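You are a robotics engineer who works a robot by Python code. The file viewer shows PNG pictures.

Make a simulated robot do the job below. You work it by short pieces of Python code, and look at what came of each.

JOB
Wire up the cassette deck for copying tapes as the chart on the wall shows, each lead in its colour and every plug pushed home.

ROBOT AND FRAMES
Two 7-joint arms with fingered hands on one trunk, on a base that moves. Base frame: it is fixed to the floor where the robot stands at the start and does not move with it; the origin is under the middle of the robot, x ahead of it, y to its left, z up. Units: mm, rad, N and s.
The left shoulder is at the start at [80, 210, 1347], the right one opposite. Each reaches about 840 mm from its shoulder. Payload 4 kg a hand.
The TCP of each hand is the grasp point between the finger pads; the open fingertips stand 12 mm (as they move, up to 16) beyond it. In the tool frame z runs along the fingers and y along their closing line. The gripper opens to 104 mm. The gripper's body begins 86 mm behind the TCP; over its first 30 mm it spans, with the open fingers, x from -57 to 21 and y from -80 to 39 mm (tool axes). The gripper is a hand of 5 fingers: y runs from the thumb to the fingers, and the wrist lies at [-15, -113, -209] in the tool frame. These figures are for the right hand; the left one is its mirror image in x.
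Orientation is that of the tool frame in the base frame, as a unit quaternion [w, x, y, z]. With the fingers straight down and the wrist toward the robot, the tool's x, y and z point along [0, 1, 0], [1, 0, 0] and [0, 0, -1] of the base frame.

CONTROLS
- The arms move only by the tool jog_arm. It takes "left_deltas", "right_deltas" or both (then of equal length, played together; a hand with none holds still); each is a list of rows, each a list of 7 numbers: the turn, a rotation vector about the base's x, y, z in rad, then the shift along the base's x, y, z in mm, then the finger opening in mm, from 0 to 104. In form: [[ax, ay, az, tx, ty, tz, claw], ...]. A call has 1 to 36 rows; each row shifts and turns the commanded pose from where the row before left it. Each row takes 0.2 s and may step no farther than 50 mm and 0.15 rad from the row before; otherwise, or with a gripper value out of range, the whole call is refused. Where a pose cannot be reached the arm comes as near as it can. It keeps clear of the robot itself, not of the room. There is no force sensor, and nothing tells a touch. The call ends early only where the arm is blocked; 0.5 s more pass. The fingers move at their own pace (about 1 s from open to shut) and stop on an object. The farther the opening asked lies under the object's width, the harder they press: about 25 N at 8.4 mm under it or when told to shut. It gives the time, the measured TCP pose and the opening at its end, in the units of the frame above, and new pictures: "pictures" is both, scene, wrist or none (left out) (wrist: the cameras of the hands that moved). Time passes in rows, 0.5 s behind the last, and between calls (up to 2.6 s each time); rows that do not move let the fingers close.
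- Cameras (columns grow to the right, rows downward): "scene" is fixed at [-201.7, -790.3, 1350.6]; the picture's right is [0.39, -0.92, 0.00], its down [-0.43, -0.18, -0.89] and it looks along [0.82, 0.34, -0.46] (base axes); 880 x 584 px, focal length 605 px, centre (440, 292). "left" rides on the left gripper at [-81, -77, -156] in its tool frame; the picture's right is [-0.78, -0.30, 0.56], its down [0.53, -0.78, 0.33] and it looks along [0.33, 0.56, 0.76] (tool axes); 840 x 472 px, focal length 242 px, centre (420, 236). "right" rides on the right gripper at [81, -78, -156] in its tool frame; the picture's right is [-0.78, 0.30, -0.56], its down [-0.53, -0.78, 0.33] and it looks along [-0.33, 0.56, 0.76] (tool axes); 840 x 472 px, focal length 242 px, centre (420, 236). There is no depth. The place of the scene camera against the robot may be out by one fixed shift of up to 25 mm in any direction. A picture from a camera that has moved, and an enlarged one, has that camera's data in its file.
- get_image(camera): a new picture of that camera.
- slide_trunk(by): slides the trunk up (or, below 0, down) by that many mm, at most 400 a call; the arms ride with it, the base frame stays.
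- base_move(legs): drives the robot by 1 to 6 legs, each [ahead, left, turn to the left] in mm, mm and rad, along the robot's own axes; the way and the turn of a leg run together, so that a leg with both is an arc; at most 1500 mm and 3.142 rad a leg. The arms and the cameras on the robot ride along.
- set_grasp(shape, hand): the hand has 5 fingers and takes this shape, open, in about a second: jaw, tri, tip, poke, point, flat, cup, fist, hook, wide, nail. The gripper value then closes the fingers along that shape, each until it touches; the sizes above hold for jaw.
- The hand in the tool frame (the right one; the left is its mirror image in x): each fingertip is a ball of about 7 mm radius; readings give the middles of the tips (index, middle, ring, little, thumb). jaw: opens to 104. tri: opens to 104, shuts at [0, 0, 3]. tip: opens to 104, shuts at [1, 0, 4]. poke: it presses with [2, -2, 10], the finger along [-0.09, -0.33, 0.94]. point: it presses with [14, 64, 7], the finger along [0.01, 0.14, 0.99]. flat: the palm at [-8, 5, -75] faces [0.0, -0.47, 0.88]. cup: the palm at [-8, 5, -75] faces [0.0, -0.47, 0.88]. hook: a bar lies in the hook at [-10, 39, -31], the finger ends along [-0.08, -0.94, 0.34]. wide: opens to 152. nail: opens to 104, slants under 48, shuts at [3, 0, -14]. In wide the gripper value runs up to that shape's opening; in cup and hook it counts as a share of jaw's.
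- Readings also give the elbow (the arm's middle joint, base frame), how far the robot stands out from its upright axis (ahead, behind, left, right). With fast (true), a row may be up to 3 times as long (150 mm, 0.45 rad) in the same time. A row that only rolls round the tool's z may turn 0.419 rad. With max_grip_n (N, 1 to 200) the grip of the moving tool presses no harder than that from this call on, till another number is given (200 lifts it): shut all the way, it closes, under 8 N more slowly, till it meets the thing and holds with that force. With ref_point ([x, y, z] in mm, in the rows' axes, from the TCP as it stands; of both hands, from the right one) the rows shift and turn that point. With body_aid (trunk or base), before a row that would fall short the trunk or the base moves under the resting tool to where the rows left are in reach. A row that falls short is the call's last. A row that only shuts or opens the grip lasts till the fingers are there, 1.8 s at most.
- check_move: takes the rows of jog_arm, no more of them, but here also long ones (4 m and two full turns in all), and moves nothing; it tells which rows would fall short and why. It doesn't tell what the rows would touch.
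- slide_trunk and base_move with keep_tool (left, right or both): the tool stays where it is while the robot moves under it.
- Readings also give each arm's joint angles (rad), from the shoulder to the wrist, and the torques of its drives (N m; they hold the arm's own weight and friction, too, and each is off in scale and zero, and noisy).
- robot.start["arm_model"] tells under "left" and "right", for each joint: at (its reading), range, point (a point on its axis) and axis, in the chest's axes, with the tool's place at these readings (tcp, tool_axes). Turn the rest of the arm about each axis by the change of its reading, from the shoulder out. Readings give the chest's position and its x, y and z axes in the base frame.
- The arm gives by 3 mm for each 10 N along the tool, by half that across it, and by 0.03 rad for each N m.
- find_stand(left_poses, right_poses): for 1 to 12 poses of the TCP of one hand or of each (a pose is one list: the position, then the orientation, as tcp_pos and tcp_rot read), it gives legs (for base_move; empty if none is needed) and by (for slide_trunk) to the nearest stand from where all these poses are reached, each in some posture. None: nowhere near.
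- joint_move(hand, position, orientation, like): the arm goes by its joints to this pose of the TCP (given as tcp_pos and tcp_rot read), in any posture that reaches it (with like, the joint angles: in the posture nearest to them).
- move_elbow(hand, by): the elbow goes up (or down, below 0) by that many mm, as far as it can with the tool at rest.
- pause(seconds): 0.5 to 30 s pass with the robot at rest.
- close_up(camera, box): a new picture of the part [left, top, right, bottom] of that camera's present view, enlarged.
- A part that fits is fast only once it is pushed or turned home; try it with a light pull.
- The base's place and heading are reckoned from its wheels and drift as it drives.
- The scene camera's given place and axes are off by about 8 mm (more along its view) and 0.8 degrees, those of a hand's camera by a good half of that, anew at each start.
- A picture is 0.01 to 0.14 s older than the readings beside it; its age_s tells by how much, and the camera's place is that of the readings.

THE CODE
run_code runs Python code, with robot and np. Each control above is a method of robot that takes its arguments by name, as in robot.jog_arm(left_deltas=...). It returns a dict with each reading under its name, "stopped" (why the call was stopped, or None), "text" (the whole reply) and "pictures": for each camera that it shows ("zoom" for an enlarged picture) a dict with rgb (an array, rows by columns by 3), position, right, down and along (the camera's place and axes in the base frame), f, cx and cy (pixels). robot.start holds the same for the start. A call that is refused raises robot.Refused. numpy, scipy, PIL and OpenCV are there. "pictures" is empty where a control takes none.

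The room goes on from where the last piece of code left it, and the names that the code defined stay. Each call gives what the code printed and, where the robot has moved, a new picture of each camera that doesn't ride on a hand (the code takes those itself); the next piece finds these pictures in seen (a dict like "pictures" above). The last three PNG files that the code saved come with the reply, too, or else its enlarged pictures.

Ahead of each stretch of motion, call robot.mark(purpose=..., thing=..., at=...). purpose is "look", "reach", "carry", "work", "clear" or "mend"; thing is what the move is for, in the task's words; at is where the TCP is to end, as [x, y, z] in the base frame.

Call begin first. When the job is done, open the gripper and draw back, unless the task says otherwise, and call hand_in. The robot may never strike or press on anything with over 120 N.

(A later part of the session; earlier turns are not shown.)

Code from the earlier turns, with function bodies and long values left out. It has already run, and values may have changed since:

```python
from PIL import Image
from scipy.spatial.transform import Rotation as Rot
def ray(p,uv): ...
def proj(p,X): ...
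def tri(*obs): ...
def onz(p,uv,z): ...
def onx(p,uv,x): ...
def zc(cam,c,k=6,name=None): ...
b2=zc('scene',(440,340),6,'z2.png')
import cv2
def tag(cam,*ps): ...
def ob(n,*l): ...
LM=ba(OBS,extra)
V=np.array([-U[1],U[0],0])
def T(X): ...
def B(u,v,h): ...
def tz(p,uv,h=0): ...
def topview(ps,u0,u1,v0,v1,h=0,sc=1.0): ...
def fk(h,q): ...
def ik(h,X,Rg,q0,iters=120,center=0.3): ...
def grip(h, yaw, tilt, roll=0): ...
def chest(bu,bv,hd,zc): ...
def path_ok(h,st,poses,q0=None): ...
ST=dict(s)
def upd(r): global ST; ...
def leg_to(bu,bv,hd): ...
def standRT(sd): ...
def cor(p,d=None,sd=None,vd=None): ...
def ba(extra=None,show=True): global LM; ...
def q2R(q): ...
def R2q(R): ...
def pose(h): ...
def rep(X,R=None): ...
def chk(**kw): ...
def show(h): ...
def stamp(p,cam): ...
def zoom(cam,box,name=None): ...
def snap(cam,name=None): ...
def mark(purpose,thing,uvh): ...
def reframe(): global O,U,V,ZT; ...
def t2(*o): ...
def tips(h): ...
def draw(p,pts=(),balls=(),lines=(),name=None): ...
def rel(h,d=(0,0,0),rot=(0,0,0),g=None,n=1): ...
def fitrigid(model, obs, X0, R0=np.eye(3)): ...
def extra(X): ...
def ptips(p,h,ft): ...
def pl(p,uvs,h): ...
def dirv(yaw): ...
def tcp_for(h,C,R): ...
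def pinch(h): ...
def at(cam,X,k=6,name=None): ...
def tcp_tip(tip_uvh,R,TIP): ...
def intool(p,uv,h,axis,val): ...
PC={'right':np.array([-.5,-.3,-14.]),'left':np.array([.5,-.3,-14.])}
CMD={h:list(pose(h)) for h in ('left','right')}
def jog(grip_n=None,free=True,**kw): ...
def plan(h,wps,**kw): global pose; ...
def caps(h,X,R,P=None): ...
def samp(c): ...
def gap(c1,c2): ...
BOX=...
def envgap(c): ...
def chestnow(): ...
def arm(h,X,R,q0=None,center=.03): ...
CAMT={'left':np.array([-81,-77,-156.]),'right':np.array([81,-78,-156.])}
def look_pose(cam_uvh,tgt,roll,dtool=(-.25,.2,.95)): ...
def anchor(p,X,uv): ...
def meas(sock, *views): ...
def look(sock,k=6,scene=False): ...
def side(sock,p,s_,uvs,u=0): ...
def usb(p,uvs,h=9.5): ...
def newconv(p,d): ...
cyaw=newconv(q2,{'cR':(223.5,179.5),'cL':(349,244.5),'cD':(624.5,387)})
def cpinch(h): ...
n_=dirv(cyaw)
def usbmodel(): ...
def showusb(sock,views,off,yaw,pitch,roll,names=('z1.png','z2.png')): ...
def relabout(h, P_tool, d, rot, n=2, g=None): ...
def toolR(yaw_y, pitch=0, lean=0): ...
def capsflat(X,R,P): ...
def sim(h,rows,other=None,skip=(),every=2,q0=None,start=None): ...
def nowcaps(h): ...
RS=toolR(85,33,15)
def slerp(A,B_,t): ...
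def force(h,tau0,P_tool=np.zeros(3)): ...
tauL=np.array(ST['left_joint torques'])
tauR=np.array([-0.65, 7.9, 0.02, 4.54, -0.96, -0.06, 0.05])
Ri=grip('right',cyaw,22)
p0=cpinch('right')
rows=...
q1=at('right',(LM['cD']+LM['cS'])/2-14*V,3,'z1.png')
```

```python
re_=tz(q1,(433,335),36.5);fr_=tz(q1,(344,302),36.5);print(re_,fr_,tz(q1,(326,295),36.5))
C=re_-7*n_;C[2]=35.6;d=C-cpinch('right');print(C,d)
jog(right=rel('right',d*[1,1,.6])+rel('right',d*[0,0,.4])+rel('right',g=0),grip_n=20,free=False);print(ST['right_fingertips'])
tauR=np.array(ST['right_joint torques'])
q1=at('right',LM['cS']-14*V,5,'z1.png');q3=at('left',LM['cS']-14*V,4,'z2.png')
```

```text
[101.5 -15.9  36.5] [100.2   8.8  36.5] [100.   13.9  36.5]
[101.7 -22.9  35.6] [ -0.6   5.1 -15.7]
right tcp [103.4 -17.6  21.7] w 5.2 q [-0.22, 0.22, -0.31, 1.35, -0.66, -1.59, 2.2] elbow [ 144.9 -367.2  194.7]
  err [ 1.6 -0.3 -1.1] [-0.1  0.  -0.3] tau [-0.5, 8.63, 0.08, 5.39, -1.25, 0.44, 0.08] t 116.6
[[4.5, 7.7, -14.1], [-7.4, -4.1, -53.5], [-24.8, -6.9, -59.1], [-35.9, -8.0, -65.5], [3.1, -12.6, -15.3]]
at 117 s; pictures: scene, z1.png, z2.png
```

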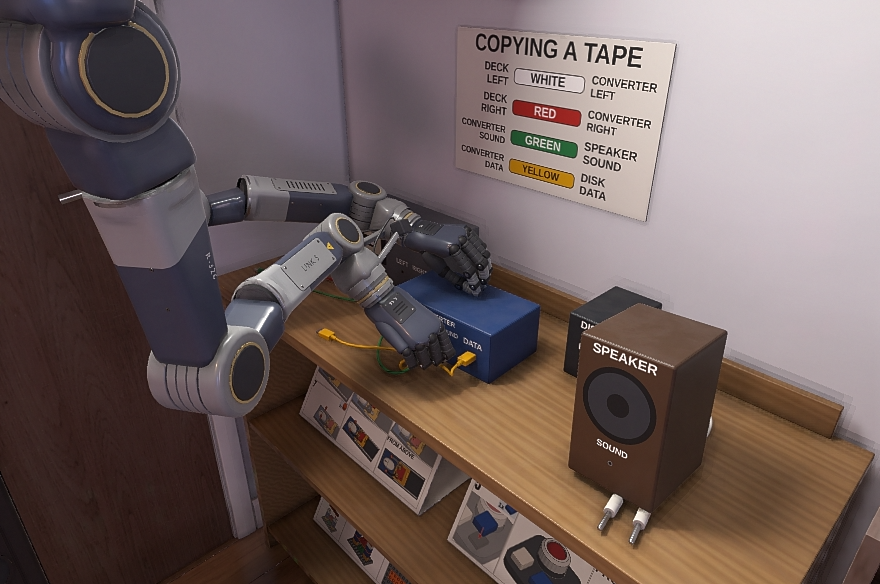

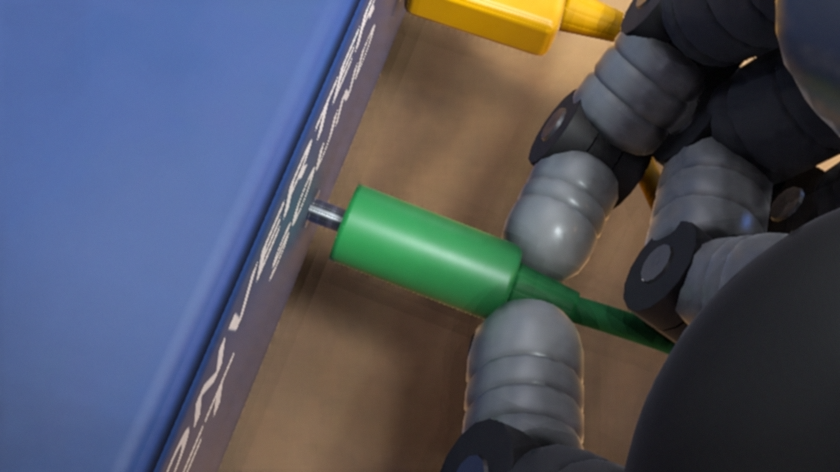

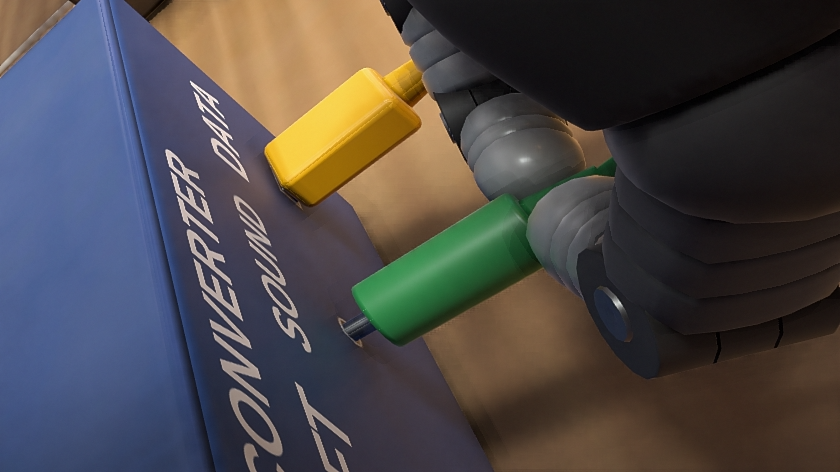

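```python
mark('work','green lead',T(CMD['right'][0])+[0,6,0])
tauR=np.array([-0.5, 7.9, 0.1, 4.5, -1.0, -0.05, 0.03])
jog(right=rel('right',-3*n_)+rel('right',21*n_+[-.7,0,1],n=6),grip_n=25,free=False);print('FR',force('right',tauR,PC['right']),'FL',force('left',tauL))
q1=at('right',LM['cS']-14*V,5,'z1.png');q3=at('left',LM['cS']-10*V,4,'z2.png')
```

```text
right tcp [103.1 -10.1  20.6] w 1.2 q [-0.22, 0.25, -0.31, 1.3, -0.66, -1.58, 2.2] elbow [ 141.3 -360.1  196. ]
  err [  2.7 -10.8  -3.2] [-0.1 -0.1 -0.6] tau [-0.52, 18.9, -0.23, 8.84, -3.02, 4.42, 0.43] t 118.5
FR [-2.7 21.8  3. ] FL [ -0.4  -1.1 -21.8]
at 118 s; pictures: scene, z1.png, z2.png
```

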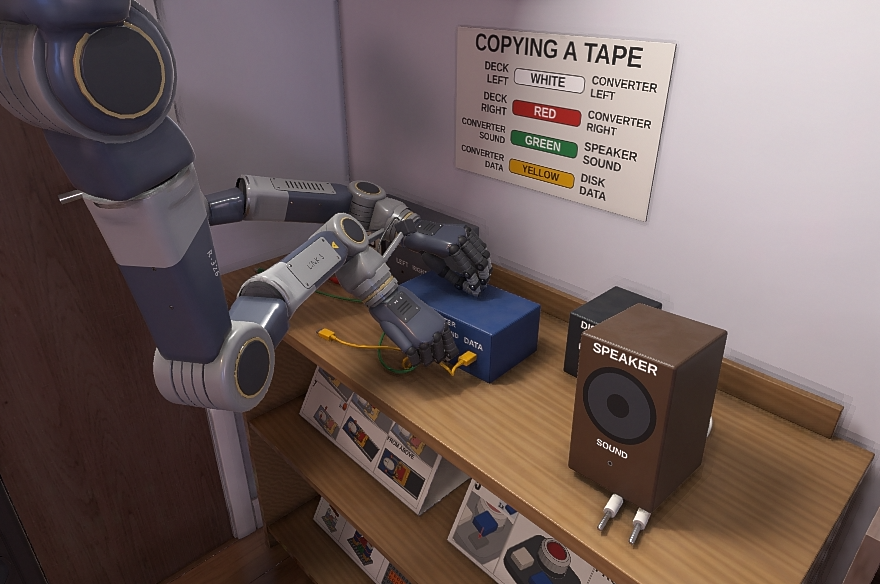

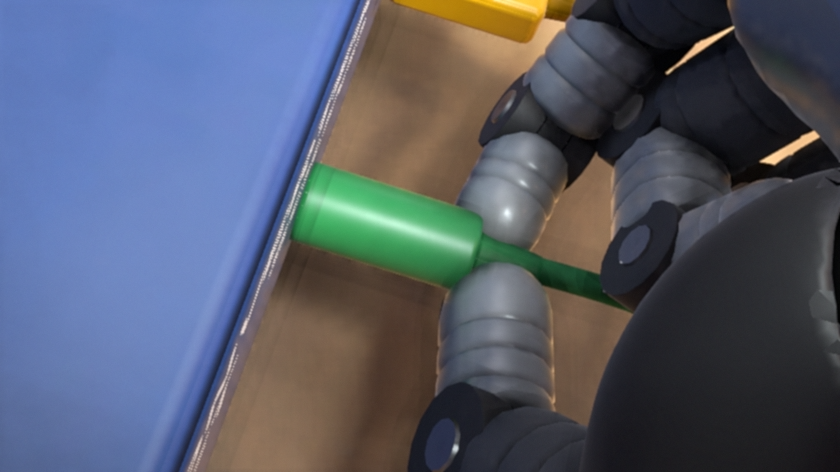

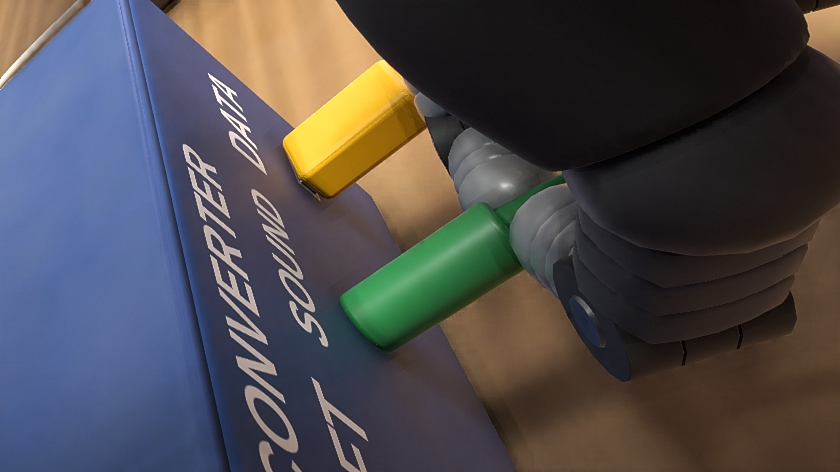

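```python
jog(right=rel('right',-15*n_+[1.5,0,-1.5],n=3),free=False);print('FR',force('right',tauR,PC['right']))
q1=at('right',LM['cS']-10*V,6,'z1.png');q3=at('left',(LM['cS']+LM['cD'])/2-6*V,6,'z2.png');q4=at('right',LM['cD']-10*V,6,'z3.png')
```

```text
right tcp [103.5 -12.3  21.9] w 0.0 q [-0.22, 0.22, -0.31, 1.35, -0.67, -1.57, 2.2] elbow [ 141.3 -366.7  194.7]
  err [ 1.   2.  -0.4] [0.3 0.1 0.1] tau [-0.85, 6.92, -0.24, 5.45, -0.9, -0.92, -0.1] t 119.6
FR [-0.8 -5.9  4.4]
at 120 s; pictures: scene, z1.png, z2.png, z3.png
```

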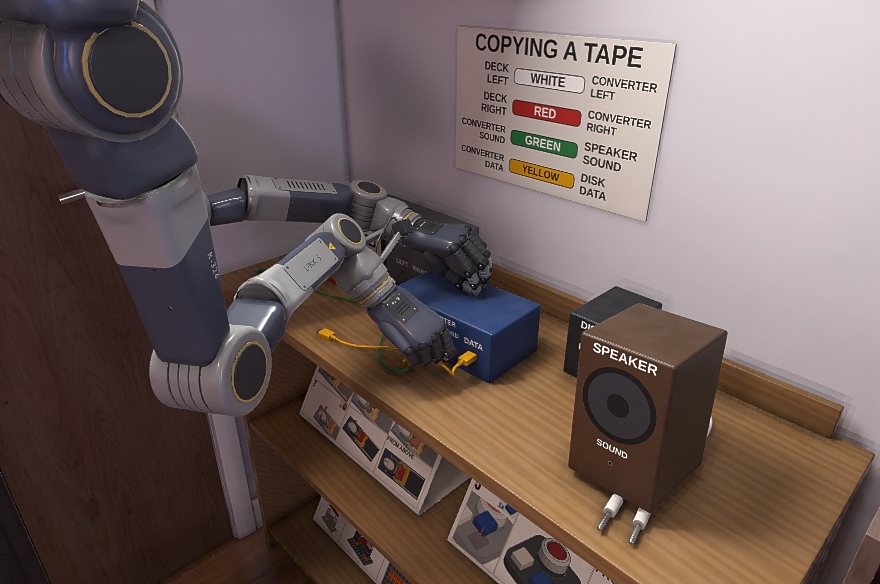

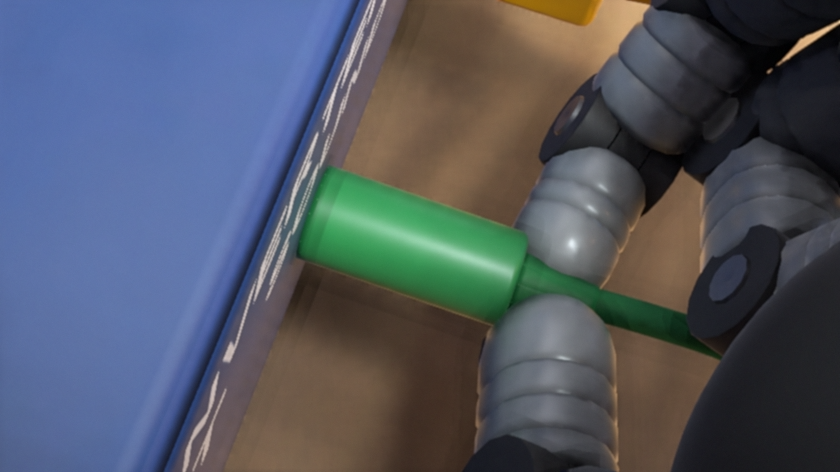

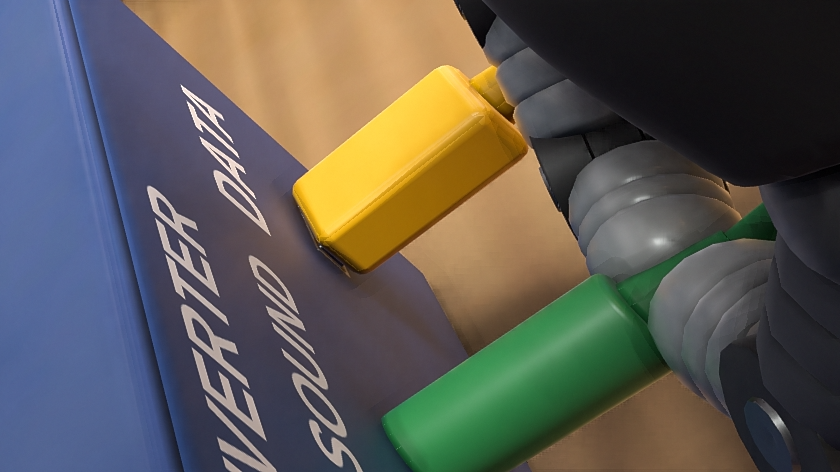

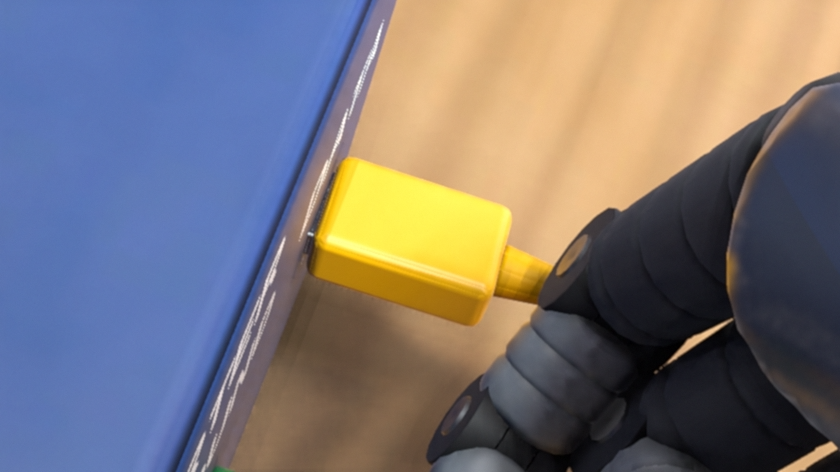

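```python
re_=tz(q4,(499,269),36.5);print(re_,tz(q4,(330,219),36.5))
C=re_-9*n_;C[2]=36;p0=cpinch('right');print(p0,C)
mark('reach','yellow lead',tcp_for('right',C,Ri))
jog(right=rel('right',(0,0,0),g=15),free=False)
rows=plan('right',[(tcp_for('right',p0+[1,-4,16],Ri),Ri,15,.8),(tcp_for('right',(128,-22,56),Ri),Ri,16),(tcp_for('right',C+[0,0,14],Ri),Ri,16),(tcp_for('right',C,Ri),Ri,16,.6)],v=20)
jog(right=rows+rel('right',g=0),grip_n=15,free=False);print(pinch('right'))
q1=at('right',LM['cD']-14*V,5,'z1.png');q3=at('left',LM['cD']-14*V,5,'z2.png')
```

```text
[153.5  -9.6  36.5] [149.8  15.3  36.5]
[102.4 -19.9  35.1] [153.8 -18.6  36. ]
right tcp [103.7 -15.7  23.3] w 16.6 q [-0.22, 0.22, -0.31, 1.35, -0.67, -1.58, 2.19] elbow [ 143.4 -369.8  193.6]
  err [ 1.2 -1.4  1. ] [ 0.3 -0.1  0.1] tau [-0.34, 7.76, 0.27, 4.66, -1.0, -0.11, 0.0] t 120.9
right tcp [153.9 -15.3  24.7] w 0.3 q [-0.12, 0.15, -0.25, 1.43, -0.7, -1.48, 2.06] elbow [ 148.  -388.3  192.4]
  err [-0.  -2.4  1.5] [ 0.3 -0.  -0. ] tau [-0.58, 7.69, -0.03, 4.79, -0.93, 0.25, 0.01] t 124.0
[153.8 -21.   37.4]
at 124 s; pictures: scene, z1.png, z2.png
```

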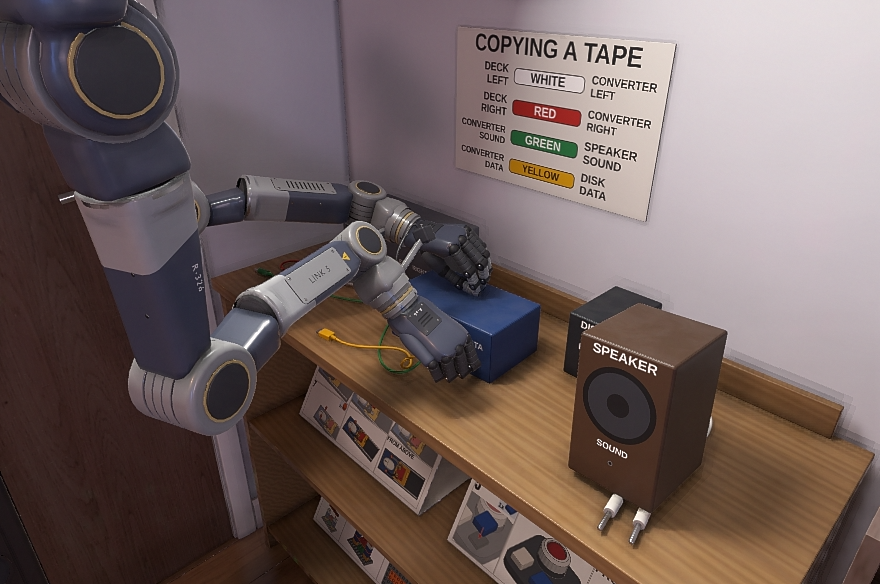

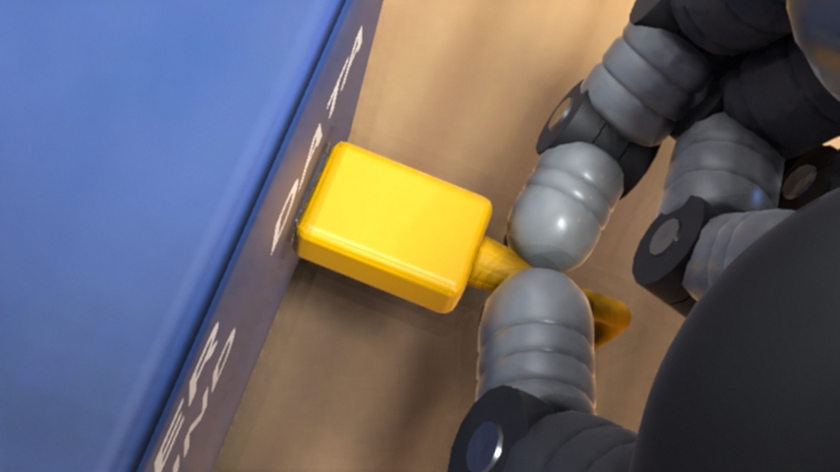

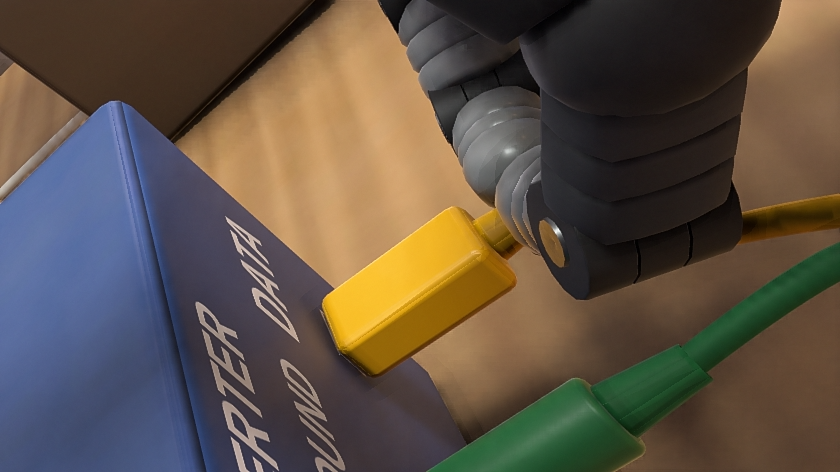

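```python
mark('work','yellow lead',T(CMD['right'][0])+[0,5,0])
jog(right=rel('right',4*n_+[-.5,0,-1.5])+rel('right',13*n_+[-.8,0,.8],n=4),grip_n=20,free=False);print('FR',force('right',tauR,PC['right']),'FL',force('left',tauL))
q1=at('right',LM['cD']-10*V,6,'z1.png');q3=at('left',LM['cD']-10*V,6,'z2.png')
```

```text
right tcp [154.9  -1.5  21.7] w 0.3 q [-0.11, 0.2, -0.24, 1.36, -0.69, -1.47, 2.07] elbow [ 147.4 -373.9  193. ]
  err [ 2.9 -5.6 -0.8] [ 0.1 -0.  -0.2] tau [-2.44, 13.14, -1.62, 6.3, -0.59, 2.74, 0.15] t 125.5
FR [-5.2 11.8 -1.3] FL [  2.4  -3.3 -23.2]
at 126 s; pictures: scene, z1.png, z2.png
```

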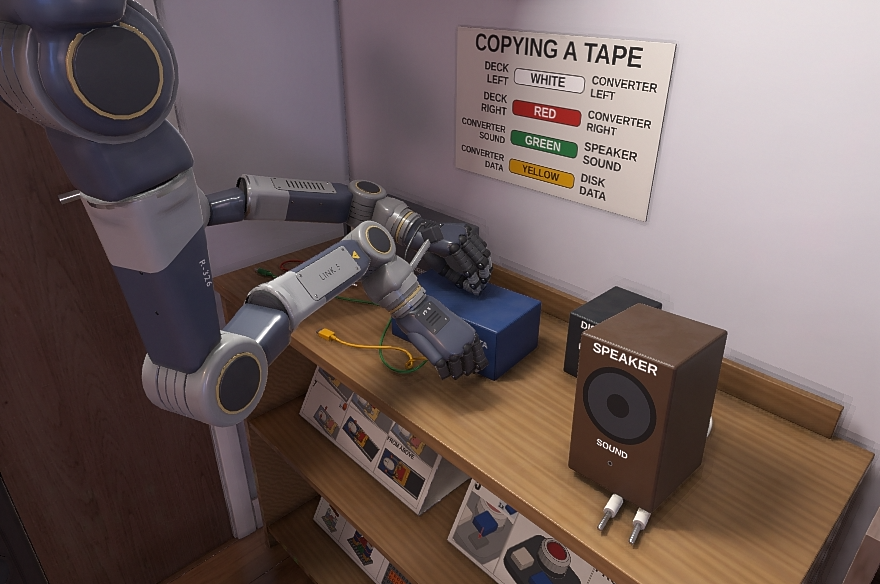

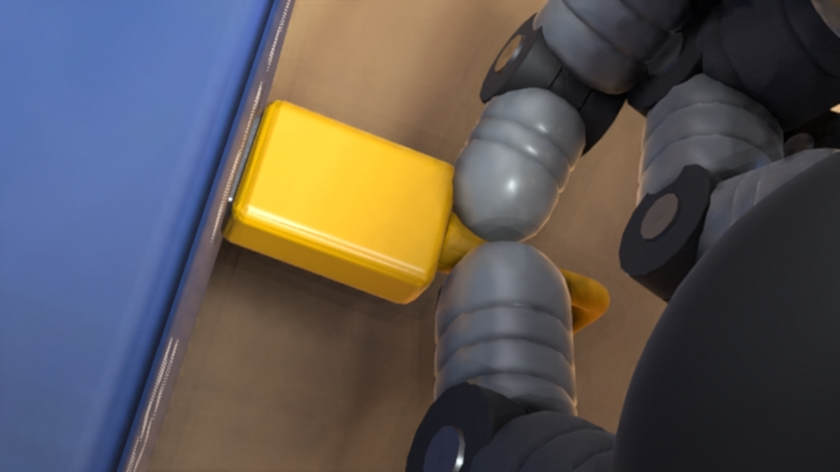

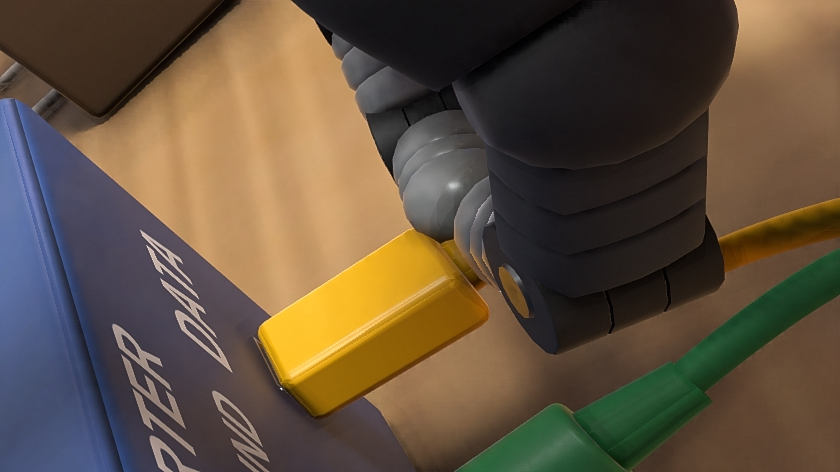

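```python
w1=zc('scene',(465,330),4,'z1.png')
p=snap('right');w2=zc('right',proj(cor(p),LM['cD']+8*V),6);im=w2['rgb'][136:336,240:600];Image.fromarray(cv2.resize(im,None,fx=2.4,fy=2.4,interpolation=cv2.INTER_CUBIC)).save('z2.png')
w3=snap('left','z3.png')
```

```text
at 126 s; pictures: z1.png, z2.png, z3.png
```

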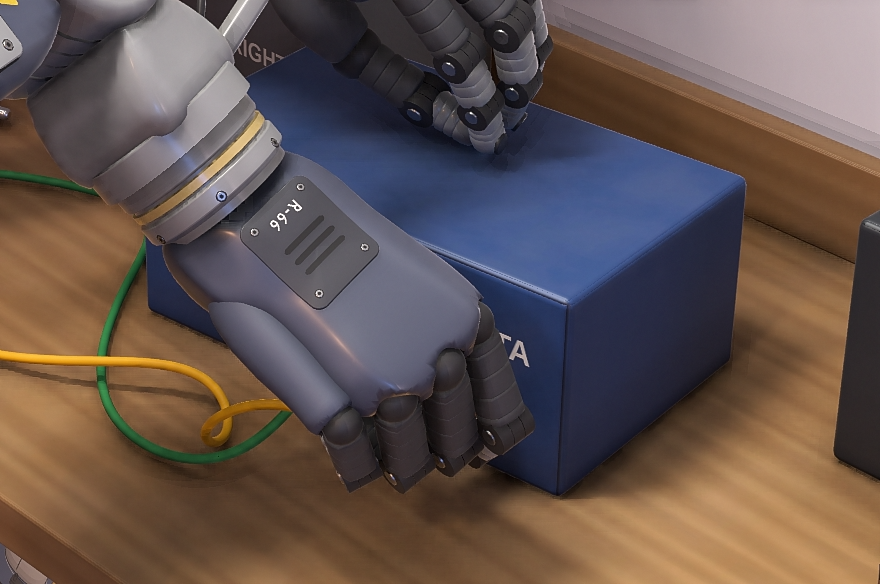

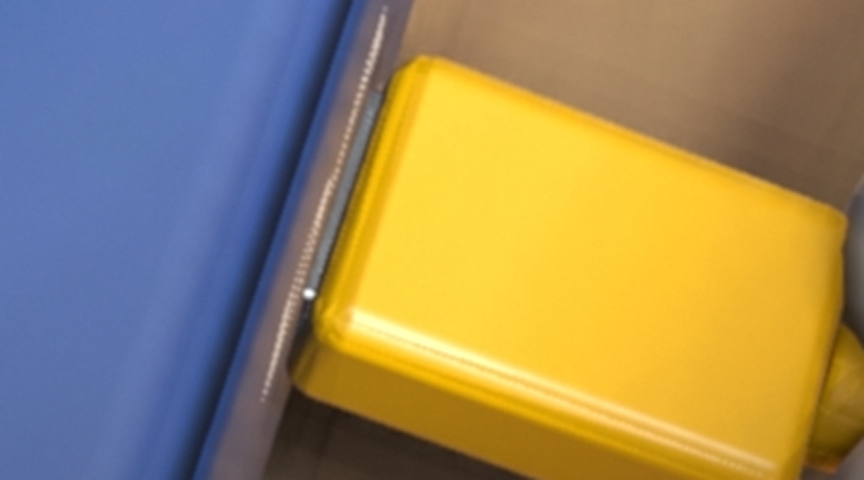

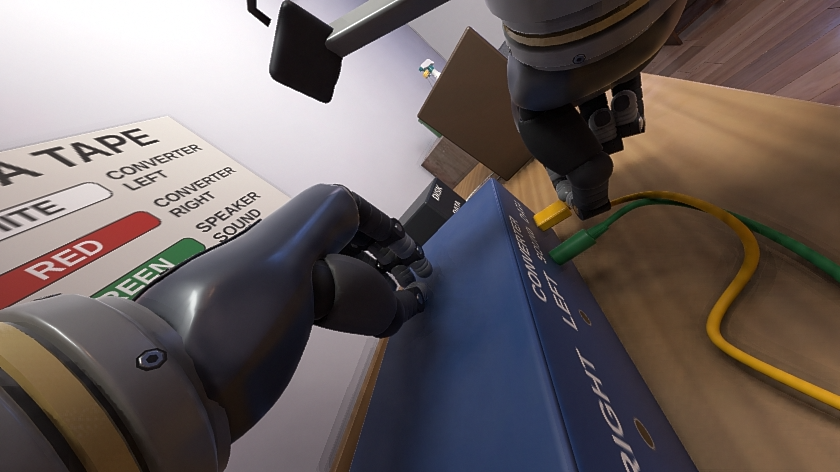

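```python
a=tz(w1,(150,309));b=tz(w1,(559,495));c_=tz(w1,(731,358));print(a,b,c_,np.degrees(np.arctan2((b-a)[1],(b-a)[0])),np.degrees(np.arctan2(-(c_-b)[0],(c_-b)[1])))
print('orig',tz(b2,(134,256)),tz(b2,(682,582)))
cyaw=5.5;LM['cD']=B(*(b+[0,0,40]+(np.array([150,0,0])-[tz(b2,(682,582))[0],tz(b2,(682,582))[1],0])@Rot.from_euler('z',cyaw,degrees=True).as_matrix().T));print(T(LM['cD']))
o=meas('cD',(q1,(234,180),[(277,103),(241,207),(453,165),(418,290)]),(q3,(277,372),[(261,326),(290,380),(413,231),(452,278)]))
```

```text
[-30.7   7.2   0. ] [183.1  33.9   0. ] [168.2 160.3   0. ] 7.110924713196957 6.6984778716785565
orig [-35.4   3.4   0. ] [181.2   3.4   0. ]
[152.4  27.5  40. ]
pt 0 [10.9 -0.5  1.7] [0.3, 0.3]
pt 1 [-2.8 -1.7 -0.5] [0.4, 0.4]
pt 2 [ 14.8 -23.7  -2.3] [0.3, 0.3]
pt 3 [ -3.1 -25.5  -1.6] [0.1, 0.1]
anchor shifts [4.6, 5.3]
len 28.8 yaw -29.2 pitch 6.5
at 126 s; pictures: none, as the robot has not moved
```

```python
cr=nowcaps('right');print('now gap',gap(nowcaps('left'),cr))
for yy,pi,le,u,v in [(85,33,15,125,112),(85,33,8,125,115),(85,40,10,130,118),(80,40,5,130,118),(85,45,10,130,120),(85,40,10,115,118)]:
    R=toolR(yy,pi,le);X=B(u,v,97);q,e,m,P=arm('left',X,R);cl=caps('left',X,R,P)
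    print((yy,pi,le,u,v),round(e,3),round(q[3],2),round(m,2),'gap',round(gap(cl,cr)),{k:round(x) for k,x in envgap(cl[1:2]+cl[4:]).items() if x<40})
```

```text
now gap 21.869344054354784
(85, 33, 15, 125, 112) 0.0 0.25 0.22 gap 23 {}
(85, 33, 8, 125, 115) 0.549 0.08 0.05 gap 37 {'deck': 39}
(85, 40, 10, 130, 118) 0.601 0.05 0.02 gap 40 {'deck': 23, 'conv': 34}
(80, 40, 5, 130, 118) 0.589 0.05 0.02 gap 40 {'deck': 23, 'conv': 34}
(85, 45, 10, 130, 120) 0.221 0.05 0.02 gap 45 {'deck': 9, 'conv': 21}
(85, 40, 10, 115, 118) 0.551 0.05 0.02 gap 43 {'deck': 18, 'conv': 34}
at 126 s; pictures: none, as the robot has not moved
```

```python
cyaw=7.;n_=dirv(cyaw)
mark('mend','converter',(122,105,96))
tL=T(CMD['left'][0]);print(tL)
rowsL=rel('left',(1,4,13))+rel('left',(6,3,10))+rel('left',(26,5,0))+rel('left',(11,1,-9))+rel('left',(0,-3,-8))+rel('left',(0,-5,-7))
jog(left=rowsL,right=rel('right',-5*n_+[2.5,0,.5]),free=False);print('FL',force('left',tauL),'FR',force('right',tauR,PC['right']))
mark('work','yellow lead',T(CMD['right'][0])+[0,3,1])
jog(right=rel('right',4*n_+[0,0,1.5])+rel('right',15*n_+[0,0,1.5],n=3),grip_n=25,free=False);print('FR',force('right',tauR,PC['right']),'FL',force('left',tauL))
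q1=at('right',LM['cD']-10*V,6,'z1.png');q3=at('left',LM['cD']-10*V,6,'z2.png')
jog(right=rel('right',-16*n_+[0,0,-1.5],n=2),free=False);print('FR',force('right',tauR,PC['right']))
q4=at('right',LM['cD']-10*V,6,'z3.png')
```

```text
[78. 92. 80.]
left tcp [106.3 101.5 107.2] w 2.8 q [-0.42, 0.79, 0.11, 0.55, 1.24, -0.84, -1.84] elbow [-193.2 -237.7  263.8]
right tcp [151.   -3.2  25.8] w 0.3 q [-0.11, 0.19, -0.24, 1.38, -0.69, -1.46, 2.06] elbow [ 147.2 -374.6  198.2]
  err [-15.7   4.5  28.2] [1.  0.6 1.8] tau [-13.96, -0.83, -5.6, -8.26, -1.52, 0.45, 0.01] t 127.3
  err [-4.1 -2.4  2.8] [ 0.5 -0.3 -0.2] tau [-1.44, 6.99, -0.86, 5.29, -0.28, 0.2, -0.15] t 127.3
FL [ 40.   15.7 -40.4] FR [-3.5 -1.6  0.5]
right tcp [159.2   8.   24.1] w 0.3 q [-0.11, 0.23, -0.24, 1.34, -0.68, -1.48, 2.06] elbow [ 147.5 -364.2  193.7]
  err [  6.5 -10.   -1.9] [-0.3  0.1 -0.8] tau [-2.48, 16.39, -1.57, 7.08, -1.37, 3.87, 0.34] t 128.6
FR [-4.1 18.2 -0.5] FL [  3.5  -2.  -12.2]
right tcp [157.3   4.3  26.1] w 0.3 q [-0.11, 0.2, -0.24, 1.38, -0.69, -1.46, 2.06] elbow [ 149.  -371.5  193.9]
  err [2.6 2.2 1.6] [ 0.5  0.1 -0.2] tau [-2.34, 5.42, -1.25, 3.8, 0.18, -0.76, -0.29] t 129.6
FR [-4.6 -6.  -0.4]
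at 130 s; pictures: scene, z1.png, z2.png, z3.png
```

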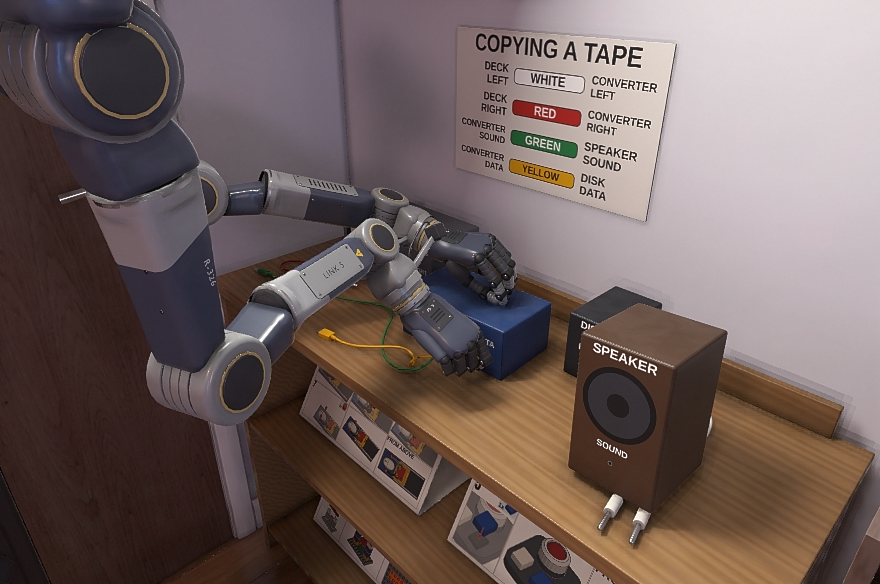

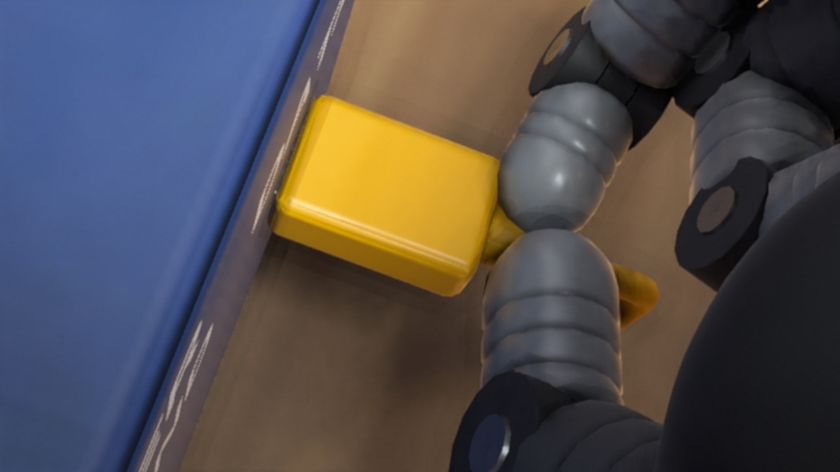

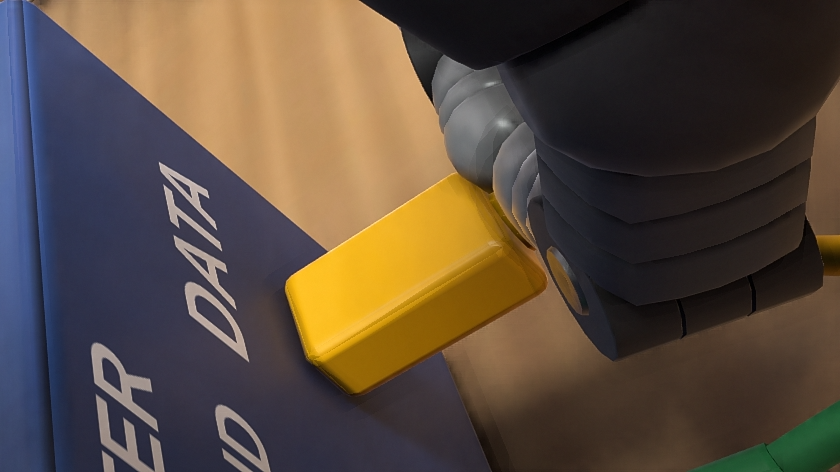

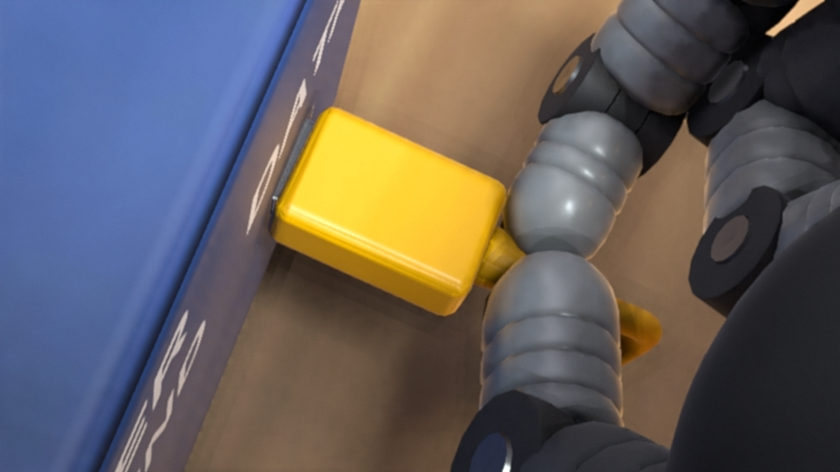

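```python
p0=cpinch('right');print(p0,ST['left_joint torques'],force('left',tauL));show('left');print(T(CMD['left'][0]),[T(x) for x in tips('left')[[0,4]]])
mark('clear','yellow lead',tcp_for('right',(120,-75,105),Ri))
jog(right=rel('right',(3,2,1),g=16),free=False)
rows=plan('right',[(tcp_for('right',p0+[3,-6,25],Ri),Ri,20,.7),(tcp_for('right',(120,-80,105),Ri),grip('right',25,18),22)])
jog(right=rows)
w1=zc('scene',(475,335),3.6,'z1.png');snap('right','z2.png');snap('left','z3.png');
```

```text
[154.6  -3.6  37.3] [2.04, 1.58, -1.25, -2.09, -2.64, 0.87, -0.27] [ -1.5   1.6 -19.8]
left tcp [124.8 102.2  92.1] w 4.5 q [-0.44, 0.82, 0.16, 0.45, 1.32, -0.85, -1.96] elbow [-185.1 -239.5  272.6]
[122.  97.  79.] [array([138.6,  98.9,  93.8]), array([127. ,  96.8,  92.4])]
right tcp [158.    4.1  26.6] w 16.1 q [-0.11, 0.2, -0.24, 1.38, -0.69, -1.46, 2.05] elbow [ 146.9 -376.8  194.5]
  err [ 0.3 -0.   1.1] [ 0.3  0.1 -0.1] tau [-0.43, 7.64, 0.15, 4.84, -0.99, 0.0, 0.01] t 131.0
right tcp [119.7 -74.4  89.7] w 21.0 q [-0.13, -0.08, -0.28, 1.88, -0.66, -1.49, 1.6] elbow [ 160.6 -455.8  193.2]
  err [-0.3 -0.1 -2.5] [ 0.2  0.2 -0.3] tau [-0.18, 4.7, 0.19, 4.48, -0.79, 0.24, 0.05] t 132.8
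at 133 s; pictures: scene, z1.png, z2.png, z3.png
```

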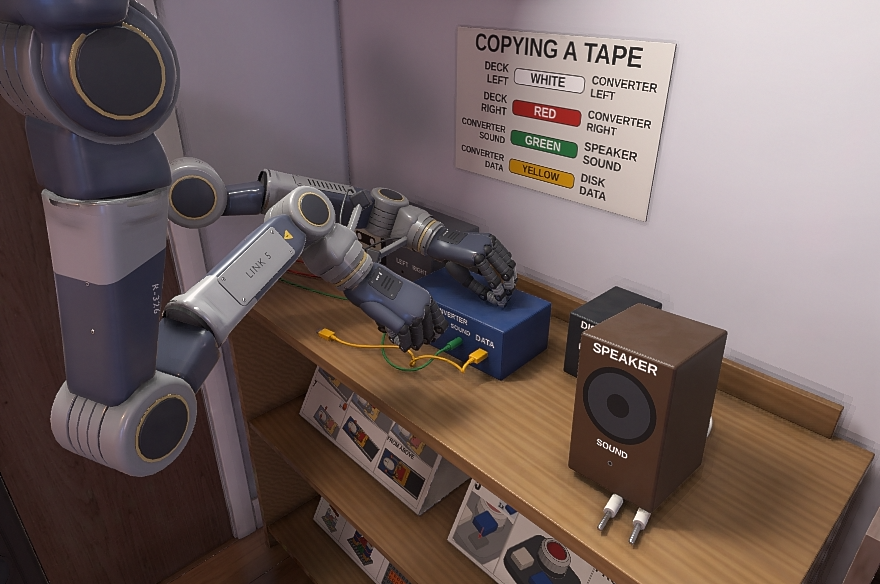

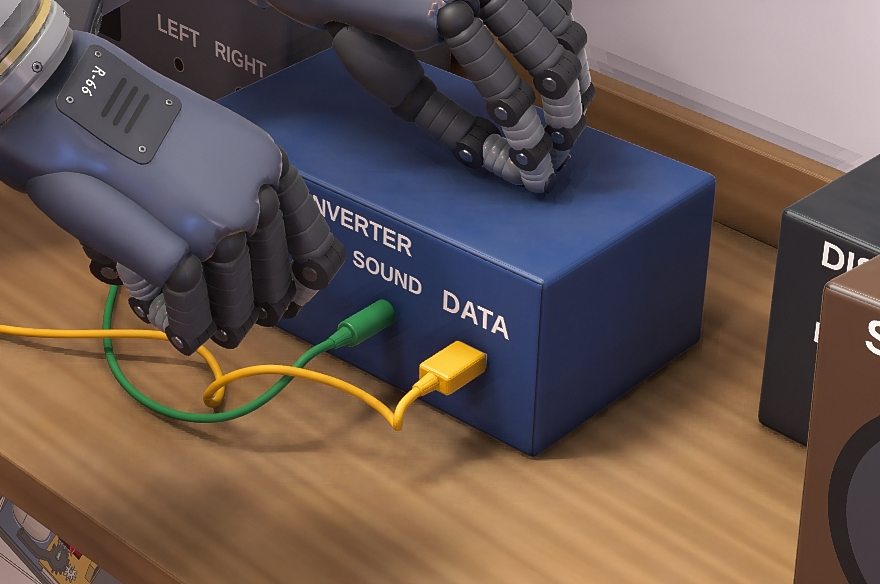

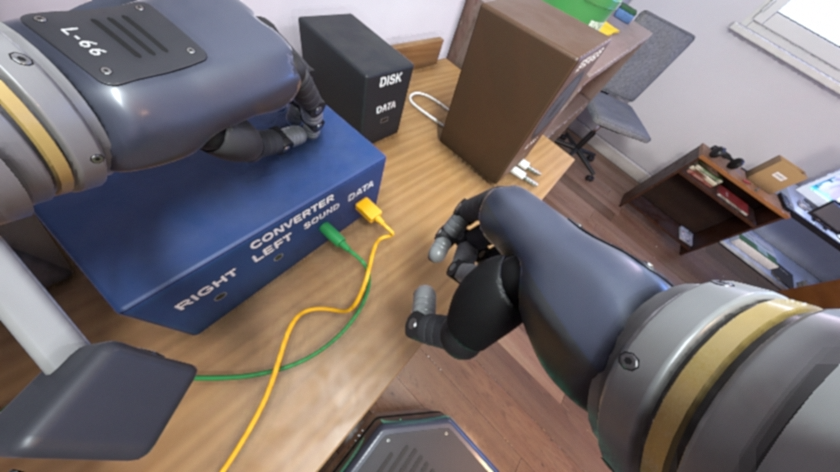

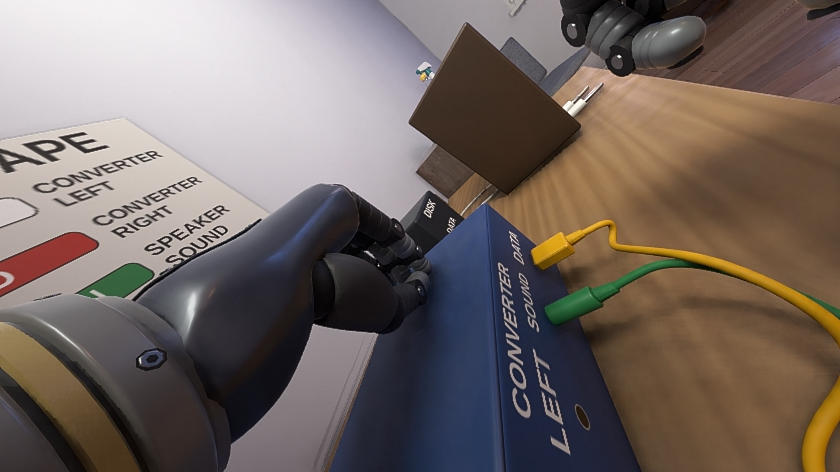

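```python
b=tz(w1,(533,456));c_=tz(w1,(701,340));y_=np.degrees(np.arctan2(-(c_-b)[0],(c_-b)[1]));print(b,c_,y_)
print(tz(w1,(543,284),87),tz(w1,(715,178),87))
ctr=b+Rot.from_euler('z',y_,degrees=True).apply([-108.3,63,0]);print('centre',ctr,'orig',[72.9,66.4])
```

```text
[189.2  41.1   0. ] [183.  167.7   0. ] 2.786776290788363
[189.4  40.1  87. ] [182.8 165.7  87. ]
centre [78.  98.8  0. ] orig [72.9, 66.4]
at 133 s; pictures: none, as the robot has not moved
```

```python
mark('mend','converter',(115,62,92))
jog(left=rel('left',(-1,-4,-3))+rel('left',(-10,-38,0),n=5),free=False);print('FL',force('left',tauL))
w1=zc('scene',(465,335),3.6,'z1.png')
```

```text
left tcp [110.8  63.4  91.3] w 6.0 q [-0.47, 0.6, 0.13, 0.78, 1.26, -0.85, -1.81] elbow [-204.9 -284.8  233.7]
  err [-0.2  8.4 15.3] [ 1.  -1.1  1. ] tau [-2.7, -1.76, -2.69, -2.89, -2.14, -2.25, 0.31] t 134.4
FL [ -0.9  -9.8 -18.2]
at 134 s; pictures: scene, z1.png
```

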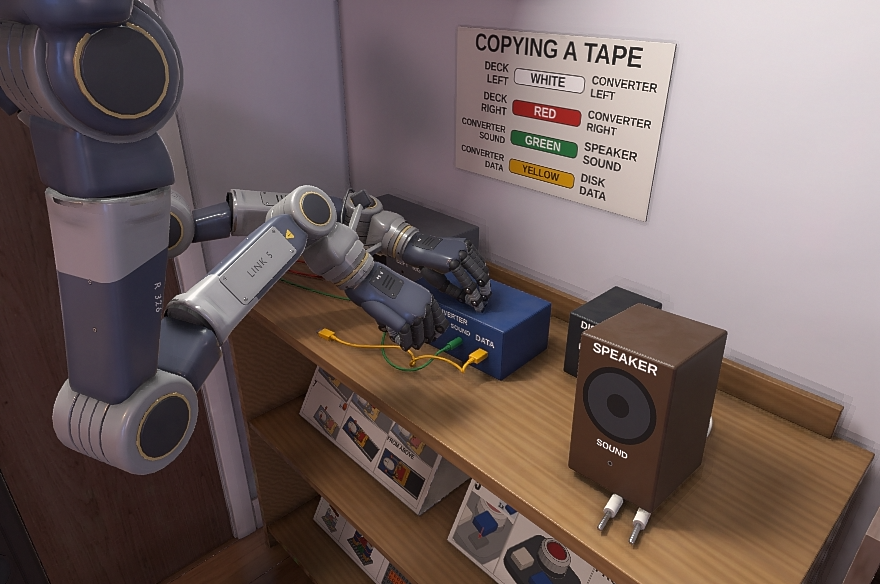

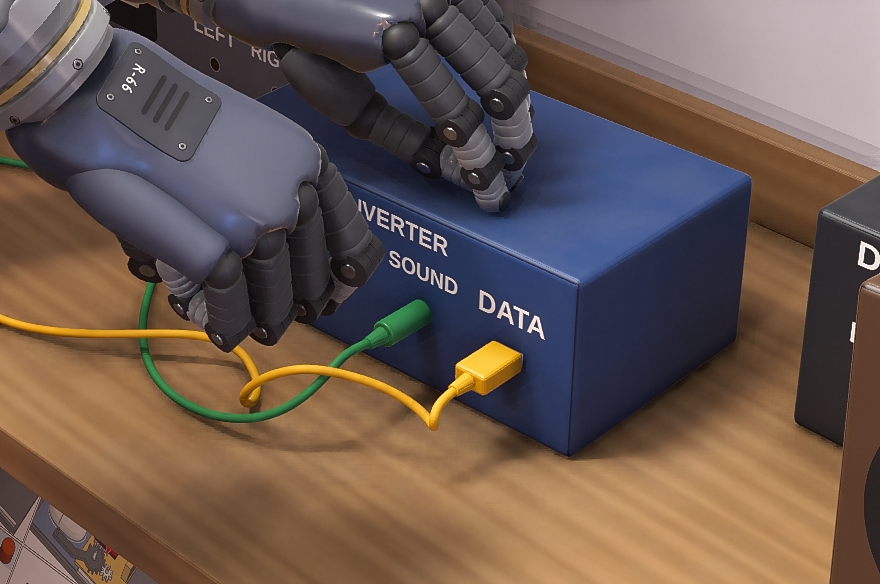

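```python
y2=at('scene',B(-85,-75,5),6,'z1.png');BOX['conv']=(-30,190,32,168,0,88)
XL=B(75,160,230);RL=RS
q,e,m,P=arm('left',XL,RL);cl=caps('left',XL,RL,P);print(q.round(2).tolist(),m,T(P[3]),T(XL+RL@CAMT['left']))
for C_,yw in (((-85,-75,3),115),((284,88,37),0),((284,110,37),0),((230,0,120),0),((100,-40,110),50)):
    Rr=grip('right',yw,20);Xr=B(*tcp_for('right',C_,Rr));qr,e,m,Pr=arm('right',Xr,Rr);cr=caps('right',Xr,Rr,Pr);print(C_,round(gap(cl,cr)),qr.round(2).tolist(),{k:round(x) for k,x in envgap(cr).items() if x<30})
```

```text
[-0.3, 1.0, 0.08, 0.59, 1.11, -1.06, -1.58] 0.559775677671426 [-200.3 -188.3  313.8] [-49.4  30.  296.9]
(-85, -75, 3) 105 [-0.33, 0.05, -0.05, 1.42, 0.42, -0.85, -0.1] {'table': -36}
(284, 88, 37) 85 [0.09, 0.49, -0.05, 1.0, -0.66, -1.21, 1.81] {'table': -4, 'conv': 25, 'disk': 20}
(284, 110, 37) 79 [0.08, 0.58, -0.06, 0.88, -0.66, -1.18, 1.84] {'table': -4, 'conv': 25, 'disk': -2}
(230, 0, 120) 99 [0.02, 0.25, -0.13, 1.6, -0.65, -1.58, 1.71] {}
(100, -40, 110) 90 [-0.06, -0.07, -0.17, 1.89, -0.36, -1.19, 1.07] {}
at 134 s; pictures: z1.png
```

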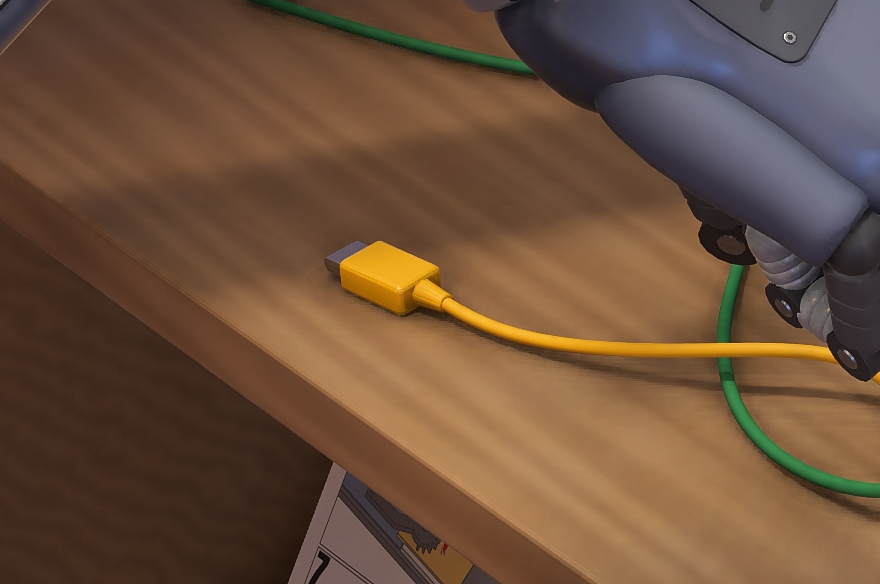

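```python
fr,yw=usb(y2,[(439,267),(404,289),(343,263),(378,241)])
C=fr-17*dirv(yw)+[-3,0,0];C[2]=0;Rn=grip('right',yw,18);print(C)
rowsL=rel('left',(-2,6,14))+rel('left',(-2,2,16))
mark('clear','converter',T(XL));jog(left=rowsL,free=False)
rowsL=plan('left',[((95,110,170),None,None),(T(XL),RL,None)])
rows=plan('right',[((20,-85,90),grip('right',70,18),22),(tcp_for('right',C+[10,0,50],Rn),Rn,24),(tcp_for('right',C+[0,0,22],Rn),Rn,24,.6)])
mark('reach','yellow lead',tcp_for('right',C,Rn))
jog(right=rel('right')*1+rows,left=rowsL);print(pinch('right'))
q1=at('right',B(*C),4,'z1.png');q3=at('left',LM['kD'],6,'z2.png');snap('left','z3.png');
```

```text
front [-112.6  -82.9    9.5] rear [-88.7 -78.4   9.5] w 14.5 yaw 100.7
[-98.9 -79.7   0. ]
left tcp [105.9  61.4 106.1] w 2.2 q [-0.44, 0.6, 0.11, 0.85, 1.19, -0.9, -1.7] elbow [-206.8 -277.3  233.6]
  err [-1.1 -1.6  0.1] [ 0.1 -0.   0.3] tau [0.35, 12.5, 0.95, 5.96, 1.07, 0.0, 0.05] t 135.4
right tcp [-103.2  -79.4    8.3] w 23.4 q [-0.28, 0.01, -0.29, 1.54, 0.0, -0.83, 0.5] elbow [ 156.7 -429.7  195.1]
left tcp [ 75.7 161.4 228.7] w 2.7 q [-0.3, 0.99, 0.09, 0.61, 1.11, -1.06, -1.58] elbow [-204.5 -192.7  309.8]
  err [ 0.5  0.9 -0.6] [-0.   0.2 -0. ] tau [-0.14, 5.59, 0.26, 5.71, -0.02, 0.83, -0.02] t 139.2
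  err [ 0.7  1.4 -1.3] [ 0.1 -0.2  0.2] tau [0.35, 15.01, 1.12, 6.1, 1.11, 0.16, 0.1] t 139.2
[-98.4 -78.8  21.4]
at 139 s; pictures: scene, z1.png, z2.png, z3.png
```

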